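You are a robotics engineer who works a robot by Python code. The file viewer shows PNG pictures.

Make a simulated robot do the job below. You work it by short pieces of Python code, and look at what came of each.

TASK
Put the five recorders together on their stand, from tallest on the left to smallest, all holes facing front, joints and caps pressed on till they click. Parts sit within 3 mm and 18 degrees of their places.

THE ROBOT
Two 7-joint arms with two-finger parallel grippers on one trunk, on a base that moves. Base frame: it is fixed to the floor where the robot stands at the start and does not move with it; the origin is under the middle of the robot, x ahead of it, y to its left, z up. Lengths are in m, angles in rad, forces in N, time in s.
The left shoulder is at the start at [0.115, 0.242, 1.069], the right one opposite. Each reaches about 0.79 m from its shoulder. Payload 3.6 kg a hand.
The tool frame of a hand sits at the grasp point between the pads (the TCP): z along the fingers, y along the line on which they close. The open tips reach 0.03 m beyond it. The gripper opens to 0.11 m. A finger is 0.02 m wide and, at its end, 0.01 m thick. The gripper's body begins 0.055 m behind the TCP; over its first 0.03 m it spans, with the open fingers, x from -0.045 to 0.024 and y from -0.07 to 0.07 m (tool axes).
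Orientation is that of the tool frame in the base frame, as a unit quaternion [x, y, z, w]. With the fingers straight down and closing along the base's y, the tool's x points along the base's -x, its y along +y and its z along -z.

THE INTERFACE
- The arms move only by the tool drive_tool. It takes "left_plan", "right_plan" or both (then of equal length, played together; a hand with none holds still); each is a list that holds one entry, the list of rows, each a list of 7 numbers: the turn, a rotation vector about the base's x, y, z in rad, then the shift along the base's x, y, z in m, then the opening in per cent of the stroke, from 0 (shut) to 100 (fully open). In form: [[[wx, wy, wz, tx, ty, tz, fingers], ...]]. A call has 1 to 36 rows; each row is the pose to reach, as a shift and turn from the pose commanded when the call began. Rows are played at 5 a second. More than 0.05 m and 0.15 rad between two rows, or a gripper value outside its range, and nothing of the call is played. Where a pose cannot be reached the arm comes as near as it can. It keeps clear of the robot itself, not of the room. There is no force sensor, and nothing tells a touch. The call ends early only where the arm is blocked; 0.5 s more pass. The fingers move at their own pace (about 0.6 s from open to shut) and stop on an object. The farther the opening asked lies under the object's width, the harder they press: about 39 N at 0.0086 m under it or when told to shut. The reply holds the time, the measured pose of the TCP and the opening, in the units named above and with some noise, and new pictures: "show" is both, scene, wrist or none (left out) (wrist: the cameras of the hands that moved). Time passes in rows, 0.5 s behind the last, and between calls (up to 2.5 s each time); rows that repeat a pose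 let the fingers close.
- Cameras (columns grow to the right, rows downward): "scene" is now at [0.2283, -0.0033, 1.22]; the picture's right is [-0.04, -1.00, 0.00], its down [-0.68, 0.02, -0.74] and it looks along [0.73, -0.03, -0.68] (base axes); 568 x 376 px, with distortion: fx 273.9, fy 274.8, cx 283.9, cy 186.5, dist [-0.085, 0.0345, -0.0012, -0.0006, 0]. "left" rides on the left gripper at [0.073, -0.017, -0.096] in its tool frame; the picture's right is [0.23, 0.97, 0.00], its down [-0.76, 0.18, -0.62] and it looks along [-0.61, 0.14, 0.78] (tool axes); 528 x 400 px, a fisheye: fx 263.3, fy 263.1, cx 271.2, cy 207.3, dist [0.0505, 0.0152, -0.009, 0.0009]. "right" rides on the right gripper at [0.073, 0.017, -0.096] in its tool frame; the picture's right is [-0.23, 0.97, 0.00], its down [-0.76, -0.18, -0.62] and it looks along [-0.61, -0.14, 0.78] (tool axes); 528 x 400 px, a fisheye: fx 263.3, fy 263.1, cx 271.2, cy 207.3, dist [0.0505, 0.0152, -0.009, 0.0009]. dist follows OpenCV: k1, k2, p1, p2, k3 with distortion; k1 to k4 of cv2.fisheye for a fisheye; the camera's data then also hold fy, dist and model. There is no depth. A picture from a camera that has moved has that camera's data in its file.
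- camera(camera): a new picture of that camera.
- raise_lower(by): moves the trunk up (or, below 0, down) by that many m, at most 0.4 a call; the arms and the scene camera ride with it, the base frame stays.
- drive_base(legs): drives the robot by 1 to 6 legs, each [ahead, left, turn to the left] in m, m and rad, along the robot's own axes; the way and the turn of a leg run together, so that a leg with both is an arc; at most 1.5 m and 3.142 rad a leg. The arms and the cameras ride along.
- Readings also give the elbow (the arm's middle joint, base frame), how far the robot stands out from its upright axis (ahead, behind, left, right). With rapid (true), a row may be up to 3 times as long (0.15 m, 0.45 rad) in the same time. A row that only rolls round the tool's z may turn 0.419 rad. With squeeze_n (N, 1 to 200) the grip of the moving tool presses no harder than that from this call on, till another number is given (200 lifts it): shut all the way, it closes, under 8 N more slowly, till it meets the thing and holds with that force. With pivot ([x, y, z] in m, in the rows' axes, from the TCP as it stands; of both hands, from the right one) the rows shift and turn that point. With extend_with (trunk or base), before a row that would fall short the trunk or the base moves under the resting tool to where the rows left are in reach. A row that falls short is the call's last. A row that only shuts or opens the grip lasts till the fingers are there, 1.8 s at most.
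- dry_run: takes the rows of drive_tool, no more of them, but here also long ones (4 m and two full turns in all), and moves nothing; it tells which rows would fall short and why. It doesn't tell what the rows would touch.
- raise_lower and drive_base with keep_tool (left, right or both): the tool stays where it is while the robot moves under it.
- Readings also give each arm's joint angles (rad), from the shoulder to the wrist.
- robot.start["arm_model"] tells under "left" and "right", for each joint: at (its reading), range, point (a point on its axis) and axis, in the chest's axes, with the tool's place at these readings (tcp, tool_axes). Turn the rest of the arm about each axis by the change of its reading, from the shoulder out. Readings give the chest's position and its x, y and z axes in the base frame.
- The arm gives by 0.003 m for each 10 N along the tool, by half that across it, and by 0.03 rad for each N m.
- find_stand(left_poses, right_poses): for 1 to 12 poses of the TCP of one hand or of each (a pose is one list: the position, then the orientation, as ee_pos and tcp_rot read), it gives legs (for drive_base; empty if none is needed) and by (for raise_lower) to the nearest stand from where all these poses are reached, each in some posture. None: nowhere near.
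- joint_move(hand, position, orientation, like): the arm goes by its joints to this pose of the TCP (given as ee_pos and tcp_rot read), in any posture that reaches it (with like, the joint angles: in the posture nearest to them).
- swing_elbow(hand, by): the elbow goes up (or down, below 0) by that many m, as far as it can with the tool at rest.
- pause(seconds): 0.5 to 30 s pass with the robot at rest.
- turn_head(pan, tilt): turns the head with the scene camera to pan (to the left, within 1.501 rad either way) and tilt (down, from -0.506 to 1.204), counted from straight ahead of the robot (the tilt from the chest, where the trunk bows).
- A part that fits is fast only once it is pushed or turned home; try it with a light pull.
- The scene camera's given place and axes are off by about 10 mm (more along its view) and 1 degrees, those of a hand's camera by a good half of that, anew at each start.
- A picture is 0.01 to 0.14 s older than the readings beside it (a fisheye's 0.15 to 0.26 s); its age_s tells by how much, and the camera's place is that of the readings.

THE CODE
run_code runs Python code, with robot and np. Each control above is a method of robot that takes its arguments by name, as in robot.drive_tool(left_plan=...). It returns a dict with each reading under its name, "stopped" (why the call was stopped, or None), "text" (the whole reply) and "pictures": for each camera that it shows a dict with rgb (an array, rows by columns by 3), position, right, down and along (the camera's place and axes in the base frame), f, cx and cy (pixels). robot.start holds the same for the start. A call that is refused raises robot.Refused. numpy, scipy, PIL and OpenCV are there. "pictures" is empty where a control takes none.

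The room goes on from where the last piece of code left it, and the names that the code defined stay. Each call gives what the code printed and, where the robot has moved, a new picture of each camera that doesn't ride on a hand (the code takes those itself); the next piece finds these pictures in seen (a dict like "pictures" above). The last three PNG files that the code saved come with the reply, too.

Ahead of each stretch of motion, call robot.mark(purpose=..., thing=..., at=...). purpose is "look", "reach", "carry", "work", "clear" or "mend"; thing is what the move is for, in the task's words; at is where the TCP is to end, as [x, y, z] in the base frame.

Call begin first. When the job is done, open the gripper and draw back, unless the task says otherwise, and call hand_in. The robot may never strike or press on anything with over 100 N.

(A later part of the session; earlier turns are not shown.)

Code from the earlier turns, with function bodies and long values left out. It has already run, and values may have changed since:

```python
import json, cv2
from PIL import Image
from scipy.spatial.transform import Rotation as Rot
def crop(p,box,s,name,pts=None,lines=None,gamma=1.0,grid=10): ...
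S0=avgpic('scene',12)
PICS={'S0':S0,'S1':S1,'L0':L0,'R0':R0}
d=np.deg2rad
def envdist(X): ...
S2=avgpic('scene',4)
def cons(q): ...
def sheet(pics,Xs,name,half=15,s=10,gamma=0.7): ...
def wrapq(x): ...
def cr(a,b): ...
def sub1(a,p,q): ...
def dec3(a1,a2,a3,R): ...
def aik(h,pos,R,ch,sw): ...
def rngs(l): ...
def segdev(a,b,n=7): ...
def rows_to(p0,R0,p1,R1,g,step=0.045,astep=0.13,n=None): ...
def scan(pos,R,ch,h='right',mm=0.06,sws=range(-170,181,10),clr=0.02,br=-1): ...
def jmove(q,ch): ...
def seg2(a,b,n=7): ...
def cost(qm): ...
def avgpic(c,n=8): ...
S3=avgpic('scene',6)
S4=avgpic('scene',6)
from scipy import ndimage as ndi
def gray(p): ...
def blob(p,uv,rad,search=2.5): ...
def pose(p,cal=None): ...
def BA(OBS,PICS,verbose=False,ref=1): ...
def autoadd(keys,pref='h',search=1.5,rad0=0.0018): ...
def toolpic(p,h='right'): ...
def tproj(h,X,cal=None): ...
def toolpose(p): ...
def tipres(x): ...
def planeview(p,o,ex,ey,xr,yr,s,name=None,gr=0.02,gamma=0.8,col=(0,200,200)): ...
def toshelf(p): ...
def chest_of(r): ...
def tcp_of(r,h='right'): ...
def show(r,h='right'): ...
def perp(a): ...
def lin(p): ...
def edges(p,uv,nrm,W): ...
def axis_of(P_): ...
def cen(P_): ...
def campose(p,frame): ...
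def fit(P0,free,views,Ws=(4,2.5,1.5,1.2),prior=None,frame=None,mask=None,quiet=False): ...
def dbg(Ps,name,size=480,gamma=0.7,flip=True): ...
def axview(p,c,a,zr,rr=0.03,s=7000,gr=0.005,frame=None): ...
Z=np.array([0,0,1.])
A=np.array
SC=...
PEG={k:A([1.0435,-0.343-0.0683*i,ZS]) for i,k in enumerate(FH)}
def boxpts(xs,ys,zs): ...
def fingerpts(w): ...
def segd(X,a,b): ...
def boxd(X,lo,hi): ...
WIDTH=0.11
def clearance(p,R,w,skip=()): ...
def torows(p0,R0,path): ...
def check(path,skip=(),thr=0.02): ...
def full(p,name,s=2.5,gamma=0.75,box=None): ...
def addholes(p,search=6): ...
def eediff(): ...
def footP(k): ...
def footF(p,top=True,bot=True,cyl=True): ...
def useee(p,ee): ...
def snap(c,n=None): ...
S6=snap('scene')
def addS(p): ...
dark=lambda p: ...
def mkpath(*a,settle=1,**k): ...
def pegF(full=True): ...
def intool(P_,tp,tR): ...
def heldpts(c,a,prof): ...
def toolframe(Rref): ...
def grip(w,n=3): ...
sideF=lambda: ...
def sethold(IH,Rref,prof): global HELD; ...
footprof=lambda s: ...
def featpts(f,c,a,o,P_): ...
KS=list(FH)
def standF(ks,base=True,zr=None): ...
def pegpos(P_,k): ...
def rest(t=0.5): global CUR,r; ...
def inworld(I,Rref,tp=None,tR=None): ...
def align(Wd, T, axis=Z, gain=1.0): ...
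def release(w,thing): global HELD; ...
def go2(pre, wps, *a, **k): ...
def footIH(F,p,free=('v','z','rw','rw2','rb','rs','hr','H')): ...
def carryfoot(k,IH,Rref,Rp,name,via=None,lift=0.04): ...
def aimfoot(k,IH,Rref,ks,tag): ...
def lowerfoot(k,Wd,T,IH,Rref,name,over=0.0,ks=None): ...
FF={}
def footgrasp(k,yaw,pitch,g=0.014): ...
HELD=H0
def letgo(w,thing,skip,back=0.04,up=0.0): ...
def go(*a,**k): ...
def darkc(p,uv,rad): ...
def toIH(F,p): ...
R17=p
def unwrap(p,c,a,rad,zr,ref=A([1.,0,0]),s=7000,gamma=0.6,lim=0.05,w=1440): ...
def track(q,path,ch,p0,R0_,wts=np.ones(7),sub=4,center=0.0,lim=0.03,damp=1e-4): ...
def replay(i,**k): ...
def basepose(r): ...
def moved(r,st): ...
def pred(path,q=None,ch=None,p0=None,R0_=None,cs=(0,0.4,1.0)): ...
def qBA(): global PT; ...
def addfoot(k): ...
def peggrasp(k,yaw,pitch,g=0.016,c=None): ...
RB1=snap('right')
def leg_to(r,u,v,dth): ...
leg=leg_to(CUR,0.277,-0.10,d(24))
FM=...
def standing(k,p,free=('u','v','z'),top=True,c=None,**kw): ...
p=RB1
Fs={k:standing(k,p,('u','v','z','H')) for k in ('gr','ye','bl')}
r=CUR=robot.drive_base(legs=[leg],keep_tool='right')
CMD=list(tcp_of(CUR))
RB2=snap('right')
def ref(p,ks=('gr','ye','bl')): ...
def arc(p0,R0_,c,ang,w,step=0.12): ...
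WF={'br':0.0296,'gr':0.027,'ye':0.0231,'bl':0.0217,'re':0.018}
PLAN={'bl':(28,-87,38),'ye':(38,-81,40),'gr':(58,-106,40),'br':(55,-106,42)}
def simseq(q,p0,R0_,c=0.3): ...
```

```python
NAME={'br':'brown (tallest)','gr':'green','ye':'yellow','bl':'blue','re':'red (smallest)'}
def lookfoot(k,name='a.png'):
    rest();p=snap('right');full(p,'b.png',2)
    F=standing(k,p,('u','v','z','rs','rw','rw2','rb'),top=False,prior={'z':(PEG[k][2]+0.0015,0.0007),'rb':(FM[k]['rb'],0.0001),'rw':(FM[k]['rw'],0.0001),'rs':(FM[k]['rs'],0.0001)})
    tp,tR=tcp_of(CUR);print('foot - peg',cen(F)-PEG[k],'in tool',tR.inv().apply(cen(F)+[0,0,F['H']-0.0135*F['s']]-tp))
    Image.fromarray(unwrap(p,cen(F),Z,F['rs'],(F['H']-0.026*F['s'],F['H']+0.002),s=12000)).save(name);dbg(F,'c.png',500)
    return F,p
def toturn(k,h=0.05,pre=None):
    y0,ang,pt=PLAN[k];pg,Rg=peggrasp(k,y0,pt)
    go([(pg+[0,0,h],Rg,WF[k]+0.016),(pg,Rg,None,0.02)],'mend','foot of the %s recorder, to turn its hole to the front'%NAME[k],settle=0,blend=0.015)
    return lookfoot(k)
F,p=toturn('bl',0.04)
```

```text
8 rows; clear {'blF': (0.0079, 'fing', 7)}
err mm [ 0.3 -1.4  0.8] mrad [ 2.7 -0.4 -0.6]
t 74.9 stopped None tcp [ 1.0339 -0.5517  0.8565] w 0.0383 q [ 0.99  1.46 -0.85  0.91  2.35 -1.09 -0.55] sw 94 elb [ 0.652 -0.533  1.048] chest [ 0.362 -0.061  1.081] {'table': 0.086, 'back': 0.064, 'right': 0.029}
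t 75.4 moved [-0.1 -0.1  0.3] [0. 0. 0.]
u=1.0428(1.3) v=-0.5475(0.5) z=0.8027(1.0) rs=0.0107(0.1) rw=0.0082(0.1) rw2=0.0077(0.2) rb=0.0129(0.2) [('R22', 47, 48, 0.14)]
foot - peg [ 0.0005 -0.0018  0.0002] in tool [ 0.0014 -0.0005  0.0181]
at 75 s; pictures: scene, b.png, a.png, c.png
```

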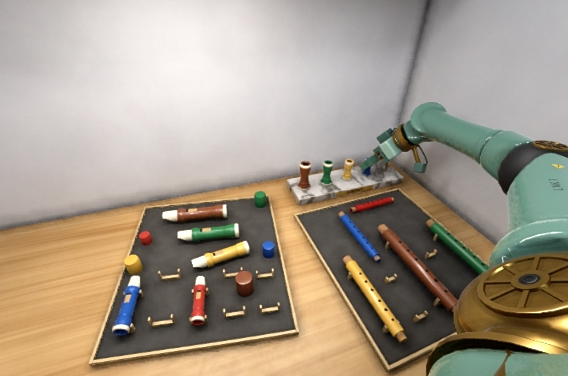

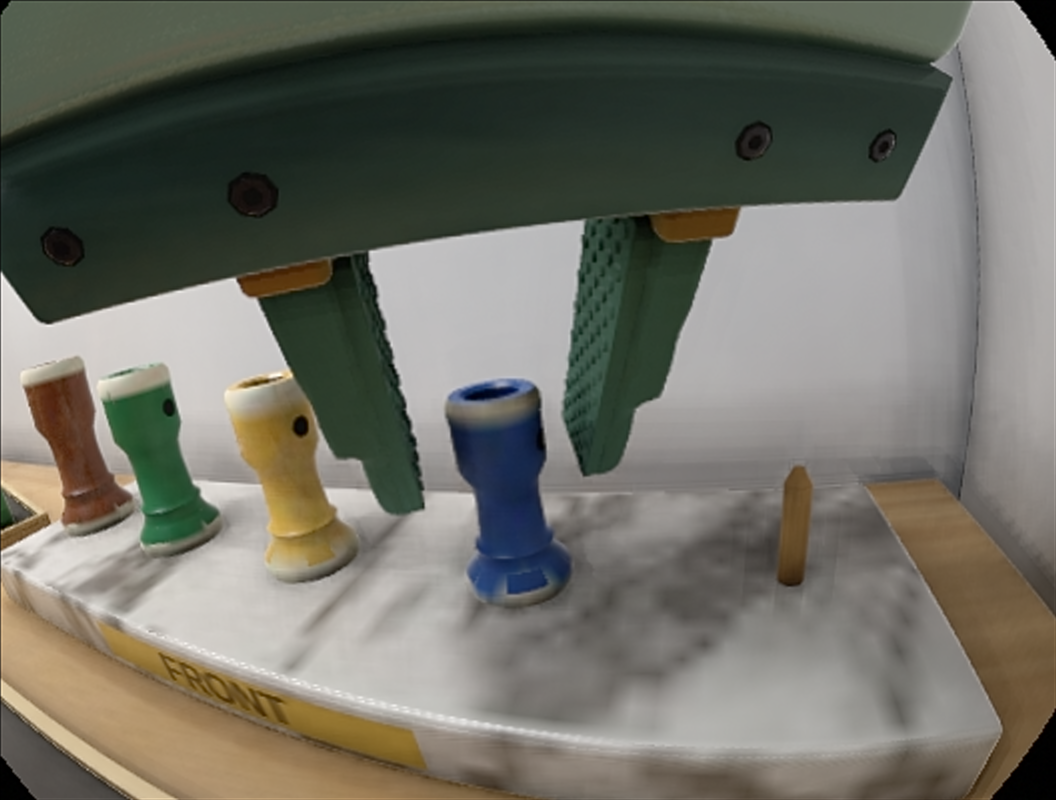

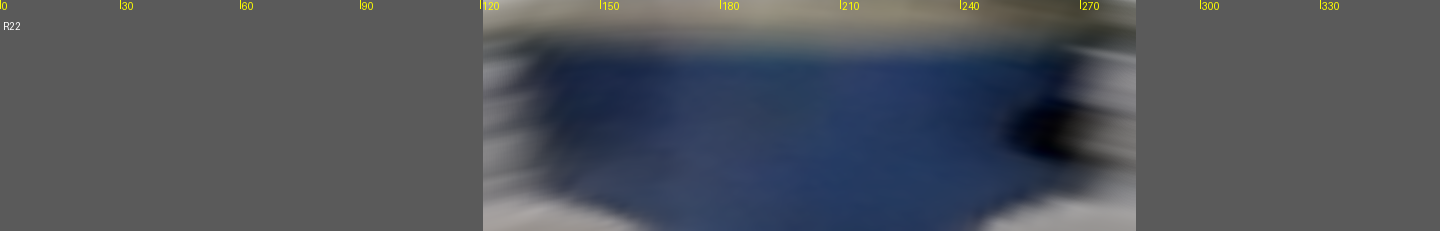

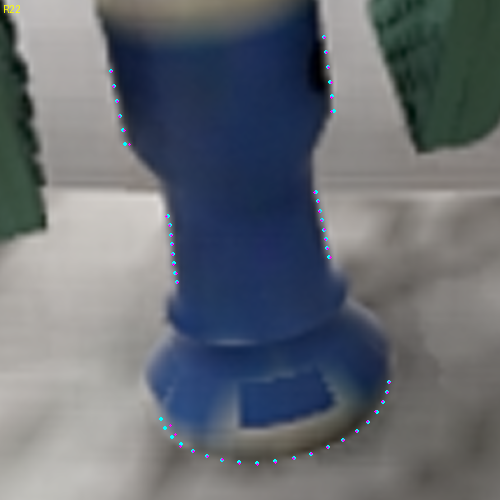

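```python
R22=p;Fb=F
Fs2={k:standing(k,p,('u','v','z'),top=False,prior={'z':(0.8035,0.001)}) for k in ('br','gr','ye')}
Image.fromarray(np.vstack([unwrap(p,cen(F),Z,F['rs'],(F['H']-0.026*F['s'],F['H']),s=9000) for k,F in Fs2.items()])).save('a.png')
full(p,'c.png',10,box=(440,150,528,230))
def turnfoot(k,F,ang):
    global HELD,WIDTH
    tp,tR=tcp_of(CUR);c=(cen(F)+PEG[k]+[0,-0.001,0])/2+(CMD[0]-tp)
    y=tR.as_matrix()[:,1];c=c+y*((cen(F)+(CMD[0]-tp)-c)@y);sh=y*((c-CMD[0])@y);w=WF[k]-0.003
    rows=[(CMD[0]+sh,CMD[1],w)]*3+arc(CMD[0]+sh,CMD[1],c,d(ang),w)
    rows=[(a,b,g) for a,b,g in rows];c_=check([(a,b,WF[k]) for a,b,g in rows],skip=(k+'F',));print(c_)
    go([],'work','foot of the %s recorder: turn its hole to the front'%NAME[k],extra=rows,skip=(k+'F',))
    rest();p=snap('right');full(p,'b.png',2);return p
p=turnfoot('bl',Fb,-85)
```

```text
u=1.0406(0.5) v=-0.3447(1.1) z=0.8032(0.4) [('R22', 48, 48, 0.1)]
u=1.0412(0.4) v=-0.4123(0.8) z=0.8031(0.4) [('R22', 47, 48, 0.13)]
u=1.0460(0.6) v=-0.4752(0.6) z=0.8001(0.5) [('R22', 48, 48, 0.16)]
{'yeF': (0.0179, 'fing', 15)}
18 rows; clear {'yeF': (0.0188, 'fing', 15)}
err mm [-0.2 -0.9  1.4] mrad [-4.2  0.9  0. ]
t 79.6 stopped None tcp [ 1.0369 -0.5386  0.8571] w 0.022 q [ 1.12  1.26 -0.82  1.22  1.22 -1.67  1.86] sw 81 elb [ 0.69  -0.498  1.018] chest [ 0.362 -0.061  1.081] {'table': 0.087, 'back': 0.035}
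t 80.1 moved [0. 0. 0.] [-0.1 -2.3  2.6]
at 80 s; pictures: scene, a.png, c.png, b.png
```

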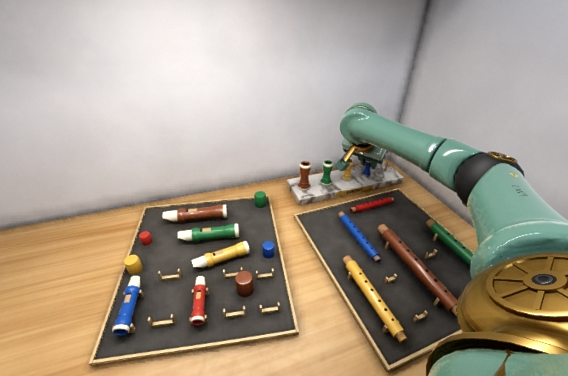

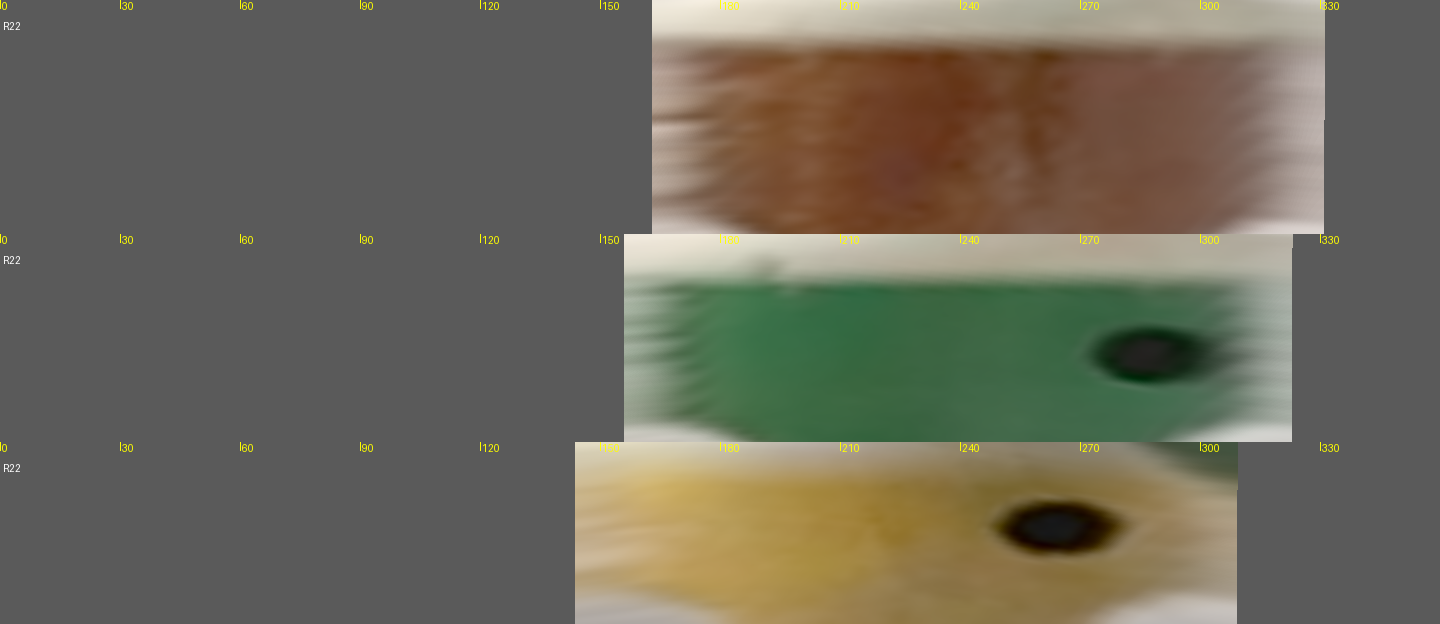

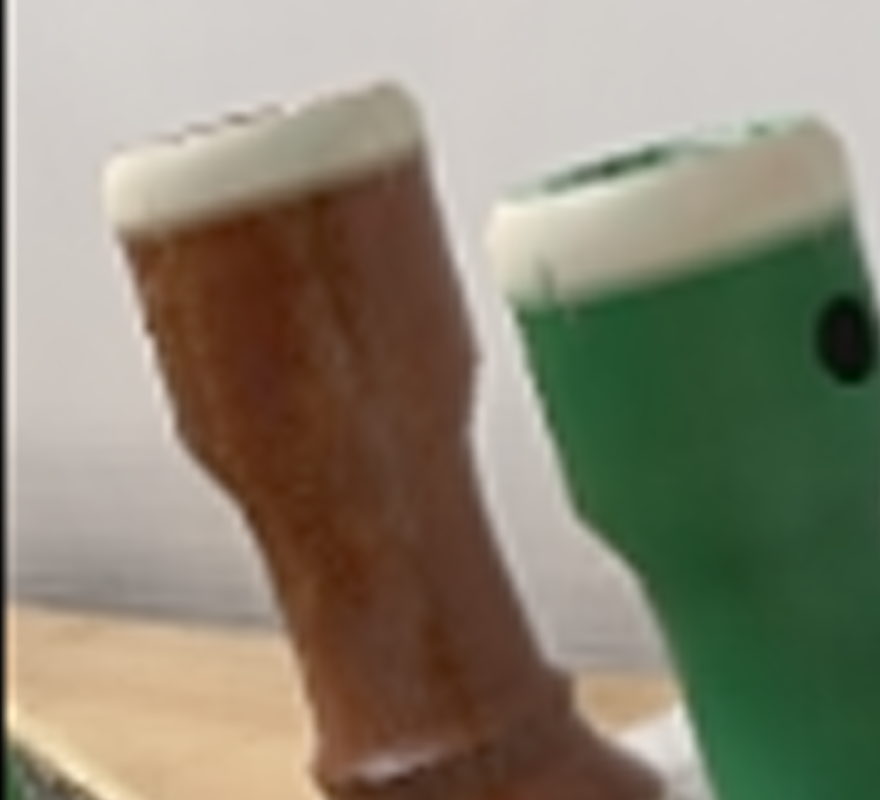

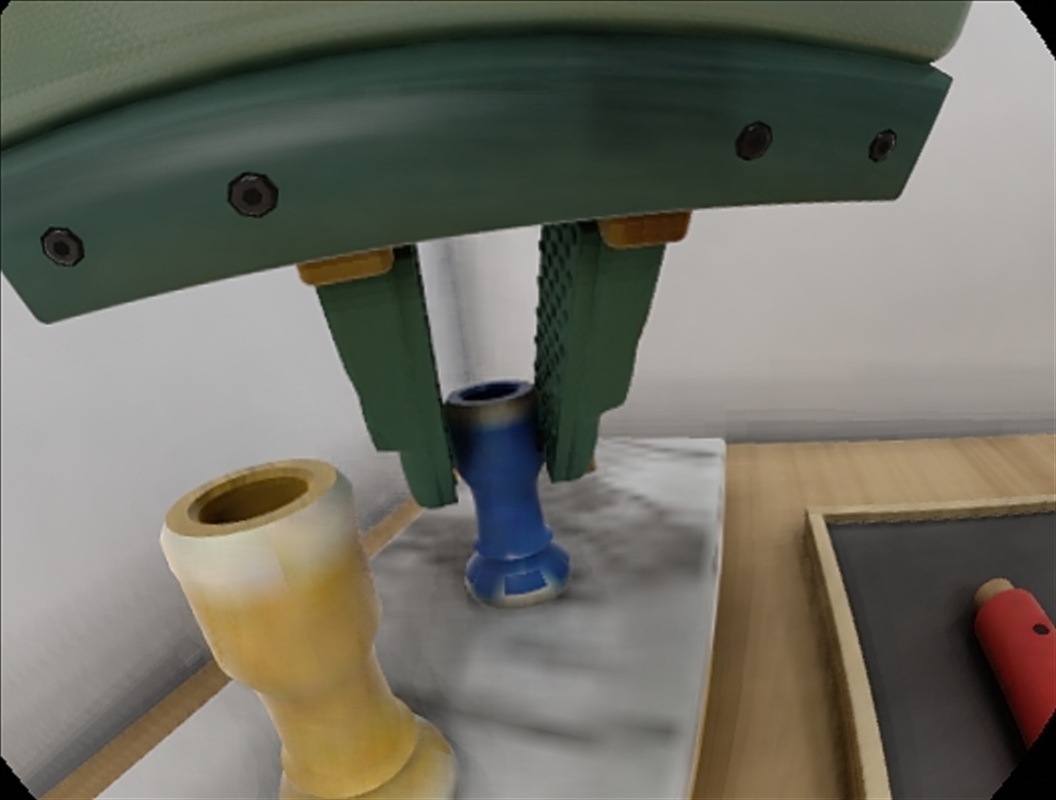

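```python
def liftoff(k,h=0.04):
    pre=release(WF[k]+0.015,'');return go2(pre,[(CMD[0]+[0,0,h],CMD[1],None)],'clear','foot of the %s recorder'%NAME[k],skip=(k+'F',),settle=0)
liftoff('bl',0.04)
PLAN['ye']=(42,-83,40)
F,p=toturn('ye',0.05)
```

```text
4 rows; clear {'yeF': (0.017, 'fing', 0)}
err mm [-1.  -0.6  0.1] mrad [-4.3  1.8  2.4]
t 81.6 stopped None tcp [ 1.0361 -0.5383  0.8958] w 0.0369 q [ 1.21  1.28 -0.83  1.24  1.27 -1.77  1.86] sw 78 elb [ 0.691 -0.504  1.03 ] chest [ 0.362 -0.062  1.084] {'back': 0.034}
17 rows; clear {'yeF': (0.0076, 'fing', 16), 'blF': (0.0125, 'fing', 3)}
err mm [ 1.4 -0.1  0. ] mrad [ 2.7  2.2 -0.6]
t 85.4 stopped None tcp [ 1.0355 -0.4848  0.8608] w 0.0378 q [ 0.97  1.41 -0.77  1.    2.38 -1.18 -0.64] sw 89 elb [ 0.658 -0.527  1.04 ] chest [ 0.362 -0.062  1.084] {'table': 0.089, 'back': 0.05, 'right': 0.078}
t 85.9 moved [-0.1  0.1  0.3] [1.4 2.2 0.9]
u=1.0449(0.9) v=-0.4771(0.7) z=0.8006(0.9) rs=0.0120(0.1) rw=0.0093(0.1) rw2=0.0087(0.1) rb=0.0154(0.1) [('R24', 47, 48, 0.12)]
foot - peg [ 0.0031  0.0007 -0.0019] in tool [ 0.0009 -0.0008  0.02  ]
at 86 s; pictures: scene, b.png, a.png, c.png
```

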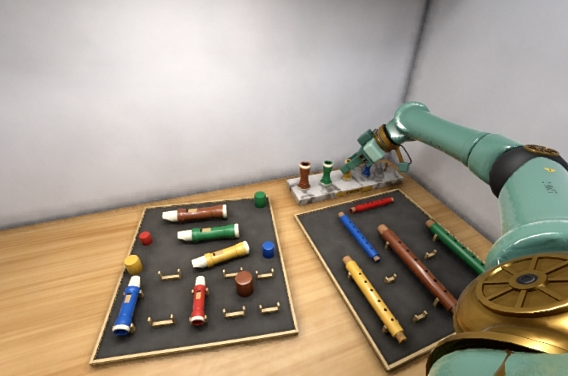

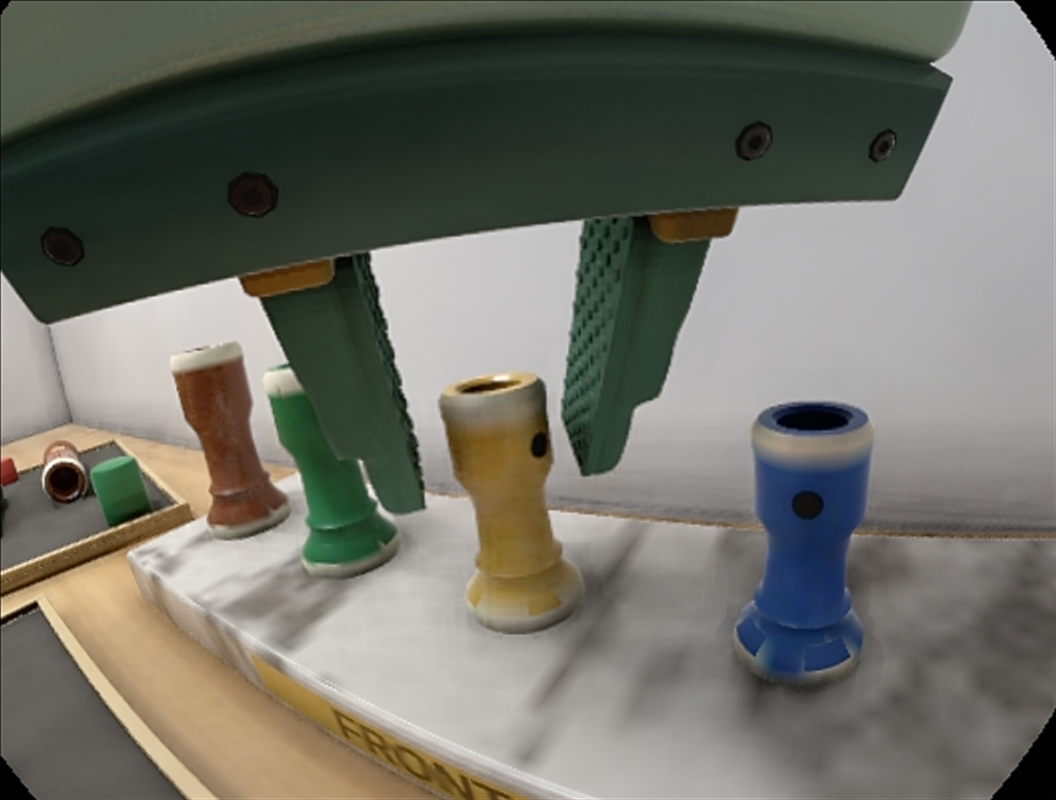

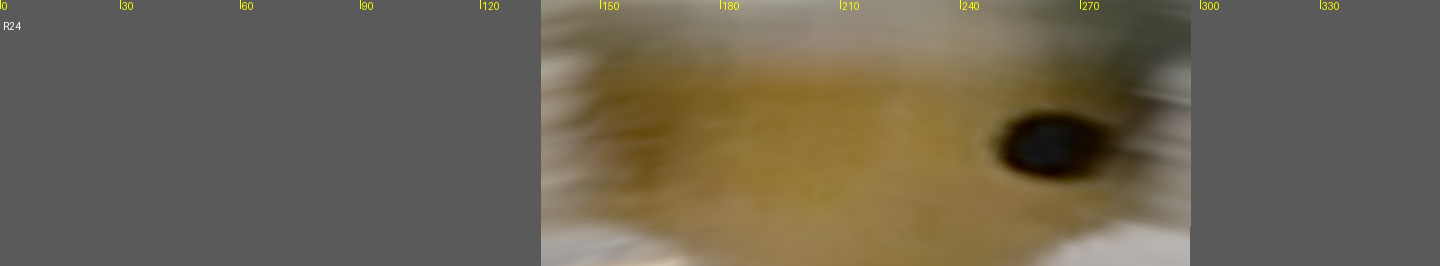

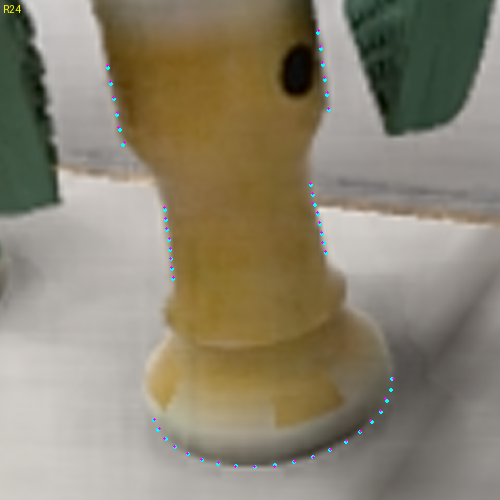

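```python
def holeaz(k,p,F=None):
    F=F or standing(k,p,('u','v','z'),top=False,prior={'z':(PEG[k][2]+0.0015,0.001)},quiet=True)
    zc=F['H']-0.0165*F['s'];im=unwrap(p,cen(F),Z,F['rs'],(zc-0.008,zc+0.006),s=8000,gamma=1.0,lim=0.2).astype(float);g=im.max(2);g[:34]=255;g[np.abs(im-90).sum(2)<1]=255
    sm=cv2.GaussianBlur(g,(0,0),8);i=np.unravel_index(sm.argmin(),sm.shape);m=g<sm[i]+0.4*(np.median(g[g<255])-sm[i]);lab,_=ndi.label(m);xs=np.where((lab==lab[i]).any(0))[0]
    return (xs.min()+xs.max())/8,(xs.max()-xs.min())/4,cen(F)
print('blue hole',holeaz('bl',p))
for x in ('rs','rb','rw','rw2','ri'): FM['ye'][x]*=0.975
FM['bl']['rb']=0.0131
F=standing('ye',p,('u','v','z'),top=False,prior={'z':(0.8035,0.001)})
p=turnfoot('ye',F,-82.5)
liftoff('ye',0.045)
PLAN['gr']=(63,-106,38)
F,p=toturn('gr',0.05)
print('yellow hole',holeaz('ye',p))
```

```text
blue hole (np.float64(179.125), np.float64(30.75), array([ 1.0467, -0.5457,  0.7999]))
u=1.0427(0.3) v=-0.4787(0.3) z=0.8025(0.4) [('R24', 47, 48, 0.2)]
{'grF': (0.0167, 'fing', 16)}
17 rows; clear {'grF': (0.0178, 'body', 16)}
err mm [ 0.3 -0.9  0.3] mrad [-5.9 -2.9  2.6]
t 89.9 stopped None tcp [ 1.0343 -0.4743  0.8611] w 0.0232 q [ 1.1   1.34 -0.9   1.49  1.2  -1.56  1.8 ] sw 86 elb [ 0.676 -0.511  1.028] chest [ 0.363 -0.06   1.081] {'table': 0.088, 'back': 0.053}
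t 90.4 moved [0. 0. 0.] [0. 0. 0.]
4 rows; clear {'grF': (0.0108, 'fing', 0)}
err mm [-1.5 -0.6 -0.1] mrad [-4.5 -2.9  5.5]
t 91.6 stopped None tcp [ 1.0326 -0.4739  0.9057] w 0.0384 q [ 1.17  1.36 -0.85  1.52  1.28 -1.68  1.78] sw 82 elb [ 0.673 -0.514  1.038] chest [ 0.363 -0.06   1.081] {'back': 0.055}
18 rows; clear {'grF': (0.0073, 'fing', 7), 'yeF': (0.0144, 'fing', 3)}
err mm [-0.  -0.2 -1.2] mrad [ 1.  -3.7 -4.6]
t 95.8 stopped None tcp [ 1.0368 -0.4189  0.8674] w 0.0425 q [ 1.14  1.24 -0.71  0.91  2.35 -1.56 -0.72] sw 75 elb [ 0.698 -0.493  1.02 ] chest [ 0.362 -0.062  1.083] {'table': 0.099, 'back': 0.032}
t 96.3 moved [-2.  -0.8  1.3] [0. 0. 0.]
u=1.0403(0.4) v=-0.4116(0.5) z=0.8036(0.6) rs=0.0129(0.1) rw=0.0098(0.1) rw2=0.0092(0.1) rb=0.0166(0.1) [('R26', 48, 48, 0.18)]
foot - peg [-0.001  -0.0017  0.0011] in tool [ 0.0007 -0.0012  0.0166]
yellow hole (np.float64(182.625), np.float64(29.25), array([ 1.0404, -0.4793,  0.8054]))
at 96 s; pictures: scene, b.png, a.png, c.png
```

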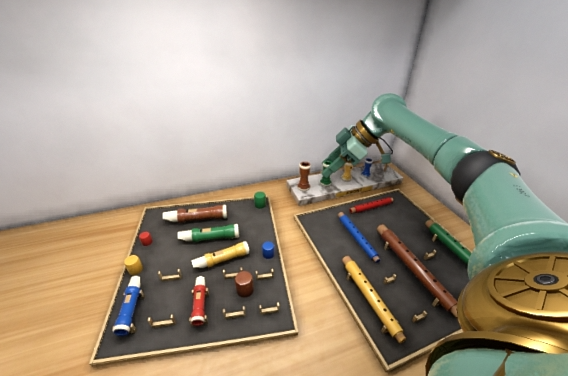

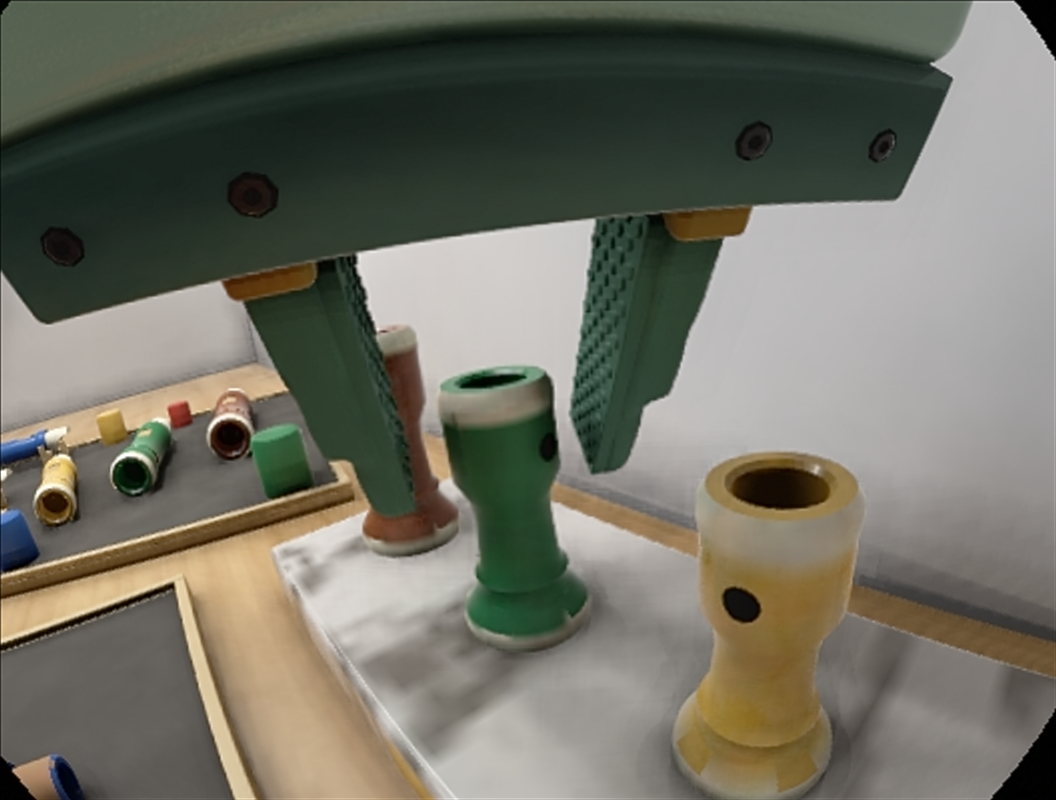

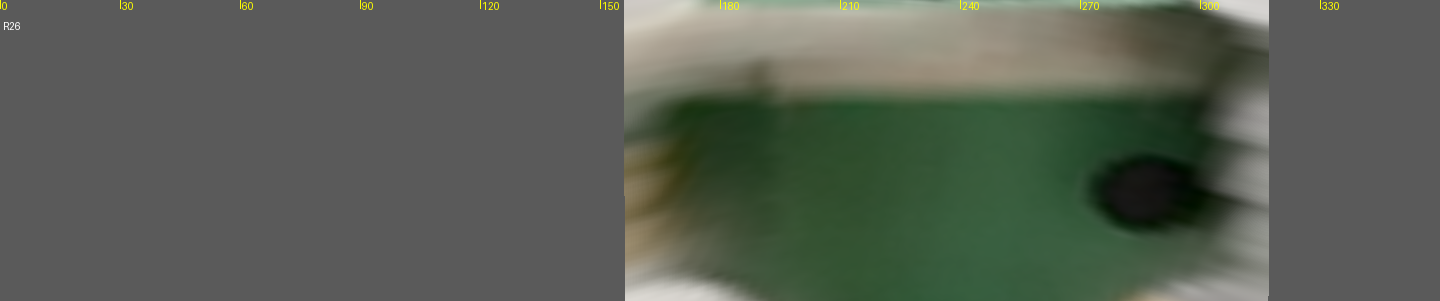

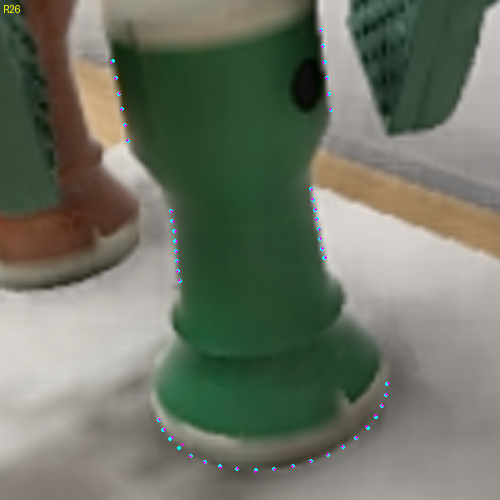

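```python
p=turnfoot('gr',F,-106)
liftoff('gr',0.05)
PLAN['br']=(-88,170,33)
pg,Rg=peggrasp('br',-88,33)
pth=mkpath(CMD[0],CMD[1],0.045,[(pg+[0,0,0.045],Rg,None),(pg,Rg,None,0.02)],settle=0,blend=0.015);print(check(pth));q=pred(pth,cs=(0.3,))[0]
a=arc(pg,Rg,PEG['br'],d(172),0.03);print(len(a),check(a,skip=('brF',),thr=0.03));pred(a,q,None,pg,Rg,cs=(0,0.4))
```

```text
{'brF': (0.0115, 'fing', 20)}
21 rows; clear {'brF': (0.0126, 'fing', 20)}
err mm [-1.  -1.   1.5] mrad [-4.2  1.2 -5.4]
t 100.9 stopped None tcp [ 1.0343 -0.404   0.8701] w 0.0259 q [ 1.18  1.17 -0.87  1.51  1.26 -1.86  2.  ] sw 77 elb [ 0.707 -0.475  1.01 ] chest [ 0.361 -0.062  1.083] {'back': 0.047}
t 101.4 moved [-0.1  0.1 -0.1] [-0.1 -1.4  4.9]
4 rows; clear {'brF': (0.0068, 'fing', 0)}
err mm [-0.9 -1.2  1.6] mrad [-4.3 -0.2 -0.5]
t 102.9 stopped None tcp [ 1.0344 -0.4042  0.9202] w 0.0418 q [ 1.26  1.18 -0.83  1.53  1.36 -2.01  2.  ] sw 73 elb [ 0.708 -0.475  1.024] chest [ 0.362 -0.062  1.083] {'back': 0.048}
{'brF': (0.0075, 'fing', 8), 'grF': (0.0181, 'fing', 1)}
  c 0.3 [ 1.58  0.78 -1.2   0.95  1.72 -2.43  2.92] sw 76 maxerr 0.0001 minmarg 0.03 q6 [-2.73 -2.06] {}
28 {'back': (0.0228, 'body', 0), 'grF': (0.0202, 'fing', 18)}
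  c 0 [ 1.43  1.04 -0.89  0.75  2.37 -1.89 -0.8 ] sw 68 maxerr 0.0000 minmarg 0.11 q6 [-2.42 -1.16] {}
  c 0.4 [ 1.28  0.93 -0.37  0.75  2.11 -2.12 -0.68] sw 45 maxerr 0.0000 minmarg 0.11 q6 [-2.43 -1.35] {}
at 103 s; pictures: scene, b.png
```

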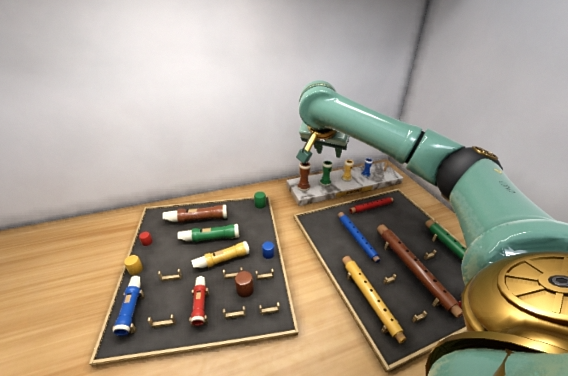

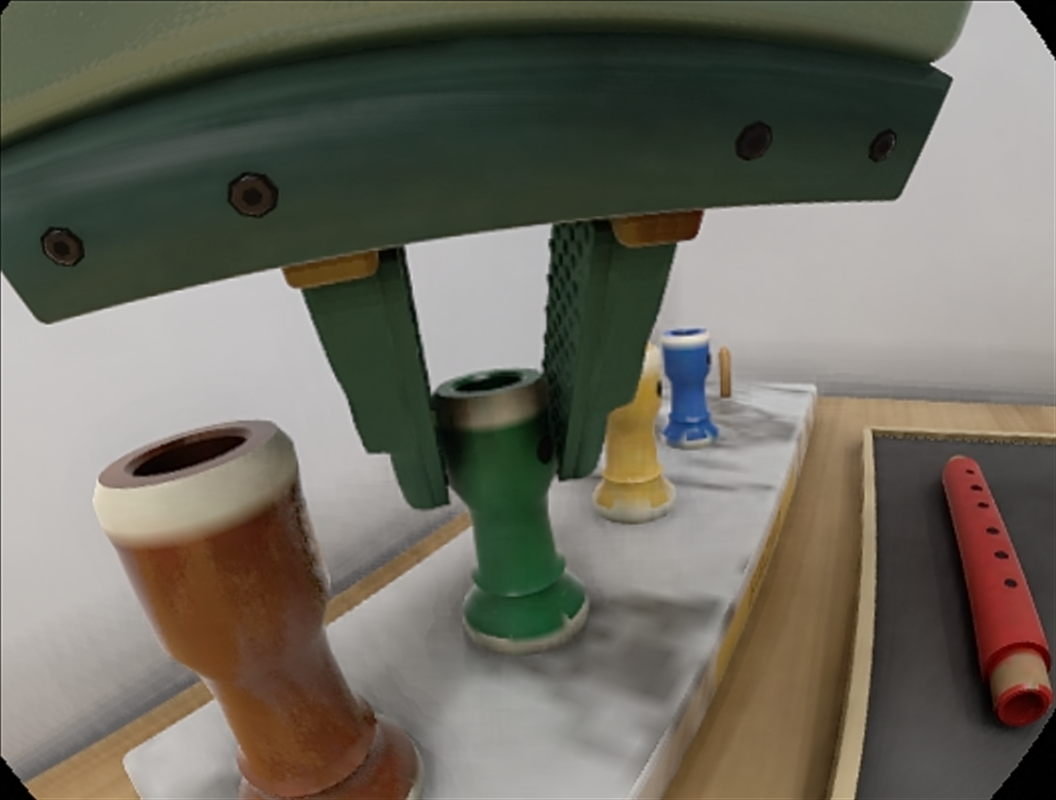

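```python
PLAN['br']=(-86,170,33)
F,p=toturn('br',0.042)
```

```text
10 rows; clear {'brF': (0.0078, 'fing', 8), 'grF': (0.0171, 'fing', 1)}
err mm [-1.8 -0.  -0. ] mrad [-5.   2.6 -2.2]
t 105.2 stopped None tcp [ 1.0384 -0.3333  0.8769] w 0.0461 q [ 1.56  0.79 -1.17  0.99  1.71 -2.44  2.91] sw 74 elb [ 0.773 -0.36   1.024] chest [ 0.363 -0.06   1.082] {'back': 0.012}
t 105.7 moved [-0.2  0.1  0.5] [0. 0. 0.]
u=1.0393(0.0) v=-0.3431(0.6) z=0.8037(0.6) rs=0.0143(0.1) rw=0.0108(0.1) rw2=0.0101(0.1) rb=0.0181(0.2) [('R28', 48, 48, 0.17)]
foot - peg [-0.0015 -0.0011  0.0012] in tool [-0.0002  0.0005  0.0178]
at 106 s; pictures: scene, b.png, a.png, c.png
```

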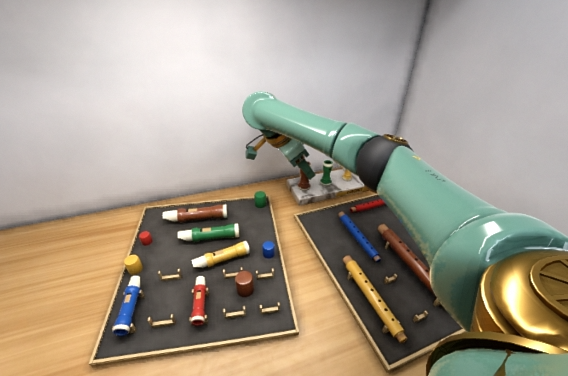

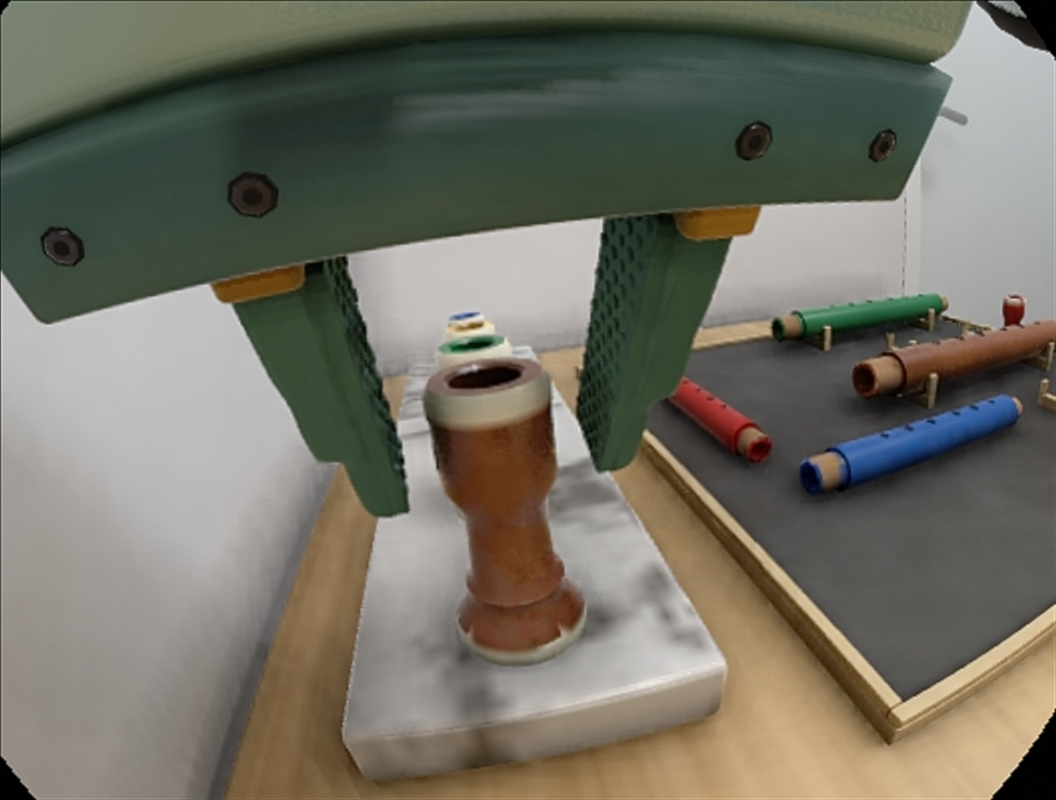

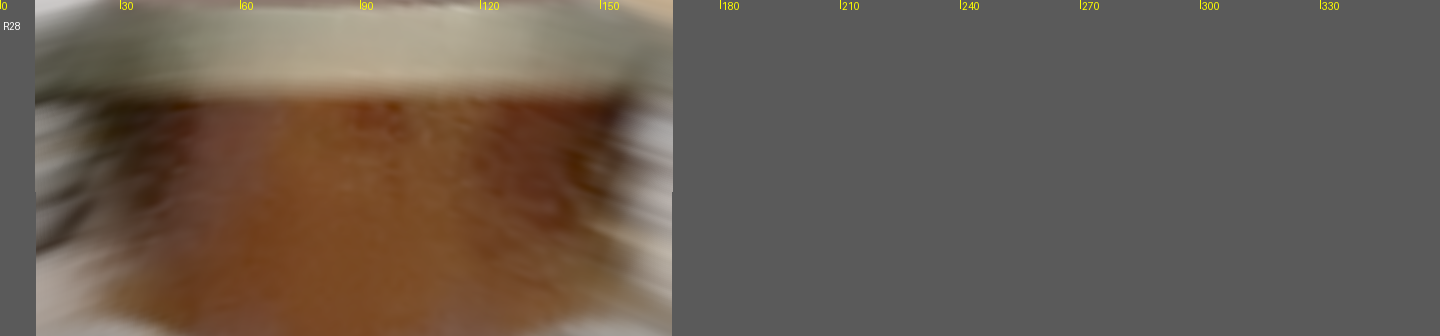

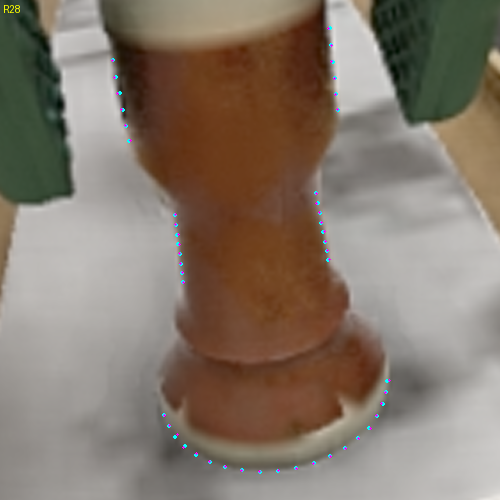

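```python
R28=p;Fbr=F;pp=snap('right',40)
T_=[np.array(crop(pp,(295,155,325,205),16,None,gamma=0.7,grid=0).rotate(180)),np.array(crop(PICS['R26'],(305,200,335,250),16,None,gamma=0.7,grid=0).rotate(180)),np.array(crop(PICS['R24'],(390,185,420,235),16,None,gamma=0.7,grid=0).rotate(180))]
Image.fromarray(np.hstack(T_)).save('a.png')
for q in (pp,PICS['R26'],PICS['R24'],R22):
    v=pose(q)[0]-PEG['br'];print(q['name'],np.rad2deg(np.arctan2(v[1],v[0]))%360,np.rad2deg(np.arccos(0.0143/np.hypot(*v[:2]))))
```

```text
R29 89.14236845458524 82.6657323488498
R26 248.86222226510557 85.39589576813714
R24 245.99320077800746 86.35585263105965
R22 247.11579291833684 86.97185217559672
at 106 s; pictures: a.png
```

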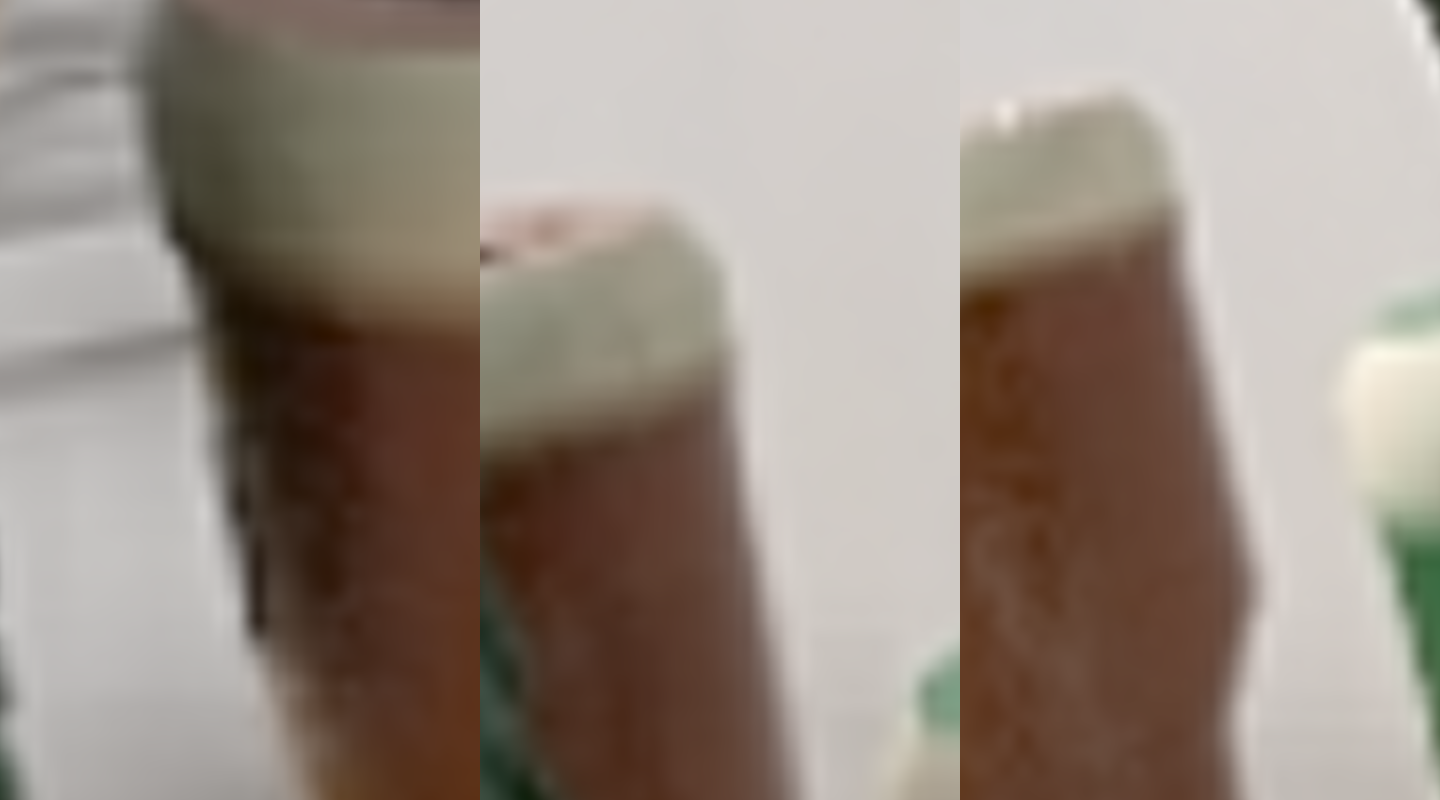

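```python
p=turnfoot('br',Fbr,176)
liftoff('br',0.045)
```

```text
{'grF': (0.0189, 'fing', 20)}
31 rows; clear {}
err mm [-1.6 -0.3  1.5] mrad [ 0.  -1.6  0.3]
t 112.4 stopped None tcp [ 1.0394 -0.3533  0.8784] w 0.0285 q [ 1.49  0.97 -0.86  0.6   2.36 -2.03 -0.89] sw 63 elb [ 0.753 -0.419  1.031] chest [ 0.363 -0.06   1.082] {'back': 0.011}
t 112.9 moved [-0.1  0.1  0. ] [-1.4 -0.4 -3. ]
4 rows; clear {}
err mm [-1.3 -0.8  0.7] mrad [-1.4 -2.  -2.7]
t 114.1 stopped None tcp [ 1.0397 -0.3538  0.9226] w 0.0444 q [ 1.59  0.98 -0.86  0.62  2.4  -2.15 -0.76] sw 60 elb [ 0.757 -0.423  1.048] chest [ 0.363 -0.06   1.082] {'back': 0.011}
at 114 s; pictures: scene, b.png
```

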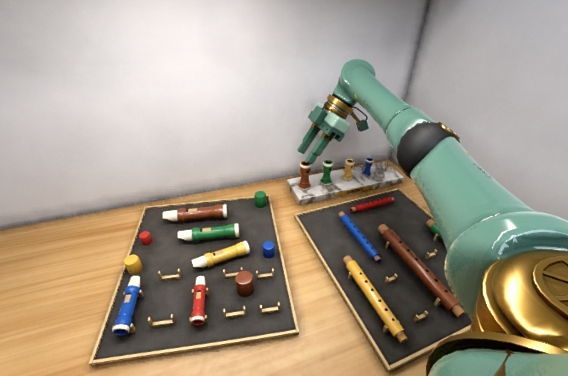

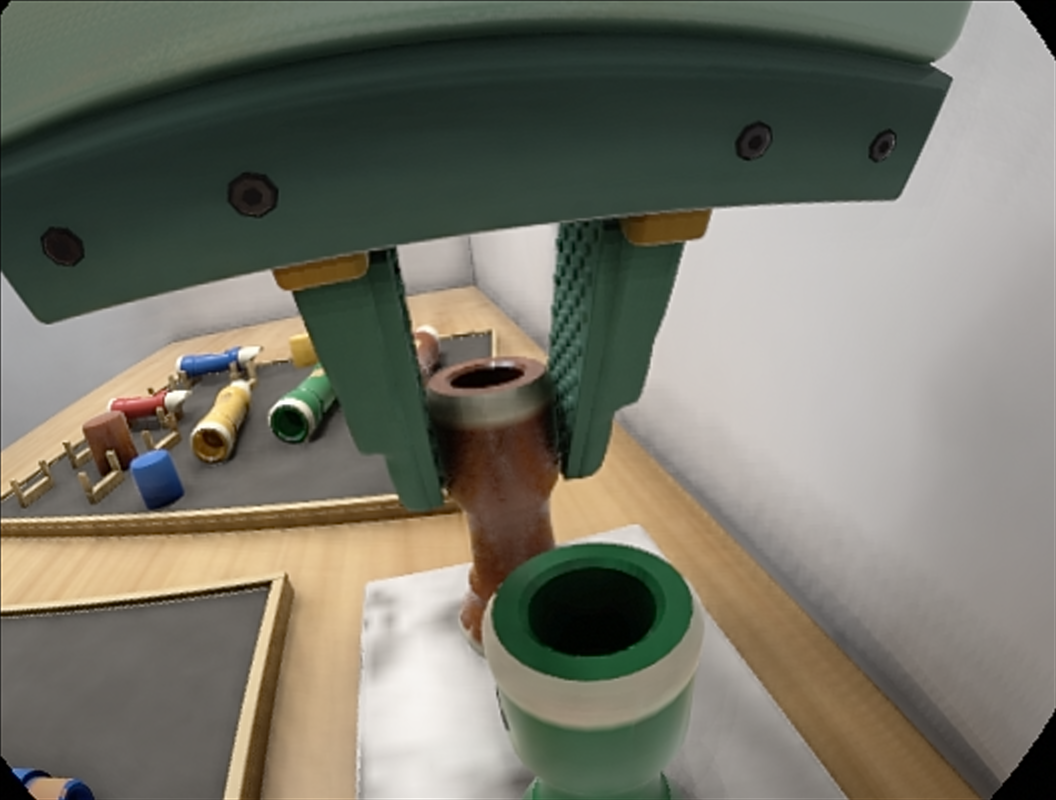

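```python
S9=snap('scene',8);crop(S9,(290,150,400,200),13,'a.png',gamma=0.8)
print(addS(S9))
ch=chest_of(CUR)
FF['re'].update(rs=0.0092,rw=0.0068,rw2=0.0065,rb=0.0112,hr=0.002,rt=0.008)
F=fit(FF['re'],['u','v','H','ri','rs'],[(R17,[('circ','H','ri',-170,170,20),('cyl',lambda P:P['H']-0.012,'rs',lambda P:P['H']-0.005,'rs',6)])]+[(q,dark(q)[:1]) for q in (S4,S3,S0,S2,S6)],Ws=(6,4,2,1.2));dbg(F,'b.png',500)
FF['re']=F
Image.fromarray(unwrap(R17,cen(F),Z,F['rs'],(0.022,0.041),s=12000)).save('c.png')
for yw,pt in ((55,45),(65,40),(75,35),(75,30)):
    pg,Rg=footgrasp('re',yw,pt,0.018);print(yw,pt,check([(pg,Rg,0.031)],thr=0.03),rngs(scan(pg,Rg,ch,sws=range(0,181,10))))
    pth=mkpath(CMD[0],CMD[1],0.031,[(pg+[0,0,0.05],Rg,None),(pg,Rg,None,0.02)],settle=0,blend=0.02);pred(pth)
```

```text
15
u=0.6147(0.1) v=-0.4919(0.1) H=0.0399(0.1) ri=0.0058(0.0) rs=0.0096(0.0) [('R17', 28, 32, 0.1), ('S4', 12, 12, 0.24), ('S3', 12, 12, 0.2), ('S0', 12, 12, 0.17), ('S2', 12, 12, 0.19), ('S6', 12, 12, 0.23)]
55 45 {'tray': (0.0204, 'fing', 0), 'brB': (0.0043, 'fing', 0), 'reF': (0.0059, 'fing', 0)} 40..80,160..180
  c 0 [ 1.47  2.51 -2.03  2.03  2.83 -0.93 -1.59] sw 128 maxerr 0.0596 minmarg 0.03 q6 [-2.1  -0.93] {'right': 0.033}
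  c 0.4 [ 1.47  2.51 -2.03  2.03  2.83 -0.93 -1.59] sw 128 maxerr 0.0596 minmarg 0.03 q6 [-2.12 -0.93] {'right': 0.033}
  c 1.0 [ 1.5   2.52 -2.02  2.03  2.78 -0.94 -1.54] sw 126 maxerr 0.0614 minmarg 0.03 q6 [-2.16 -0.94] {'right': 0.035}
65 40 {'tray': (0.0204, 'fing', 0), 'brB': (0.0061, 'fing', 0), 'reF': (0.0058, 'fing', 0)} 50..80,160..180
  c 0 [ 1.39  2.51 -1.96  2.03  2.83 -1.03 -1.65] sw 130 maxerr 0.0389 minmarg 0.03 q6 [-2.11 -1.03] {'right': 0.031}
  c 0.4 [ 1.39  2.51 -1.96  2.03  2.83 -1.03 -1.64] sw 130 maxerr 0.0390 minmarg 0.03 q6 [-2.13 -1.03] {'right': 0.031}
  c 1.0 [ 1.43  2.52 -1.96  2.03  2.79 -1.05 -1.59] sw 127 maxerr 0.0405 minmarg 0.03 q6 [-2.17 -1.05] {'right': 0.032}
75 35 {'tray': (0.0204, 'fing', 0), 'brB': (0.0079, 'fing', 0), 'reF': (0.0058, 'fing', 0)} 60..80,130..130,170..180
  c 0 [ 1.31  2.51 -1.89  2.06  2.79 -1.08 -1.69] sw 131 maxerr 0.0155 minmarg 0.03 q6 [-2.12 -1.08] {'right': 0.037}
  c 0.4 [ 1.32  2.51 -1.89  2.06  2.78 -1.09 -1.67] sw 130 maxerr 0.0160 minmarg 0.03 q6 [-2.14 -1.09] {'right': 0.037}
  c 1.0 [ 1.38  2.53 -1.89  2.06  2.73 -1.13 -1.61] sw 127 maxerr 0.0236 minmarg 0.04 q6 [-2.17 -1.13] {'right': 0.037}
75 30 {'tray': (0.0206, 'fing', 0), 'brB': (0.0077, 'fing', 0), 'reF': (0.0058, 'fing', 0)} 50..80,140..140,170..180
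  c 0 [ 1.15  2.49 -1.84  2.12  2.77 -0.93 -1.75] sw 138 maxerr 0.0188 minmarg 0.05 q6 [-2.12 -0.93] {'right': 0.05}
  c 0.4 [ 1.2   2.5  -1.84  2.12  2.73 -0.97 -1.69] sw 136 maxerr 0.0190 minmarg 0.04 q6 [-2.14 -0.97] {'right': 0.05}
  c 1.0 [ 1.21  2.51 -1.84  2.12  2.72 -0.97 -1.67] sw 135 maxerr 0.0198 minmarg 0.05 q6 [-2.17 -0.96] {'right': 0.051}
at 114 s; pictures: a.png, b.png, c.png
```

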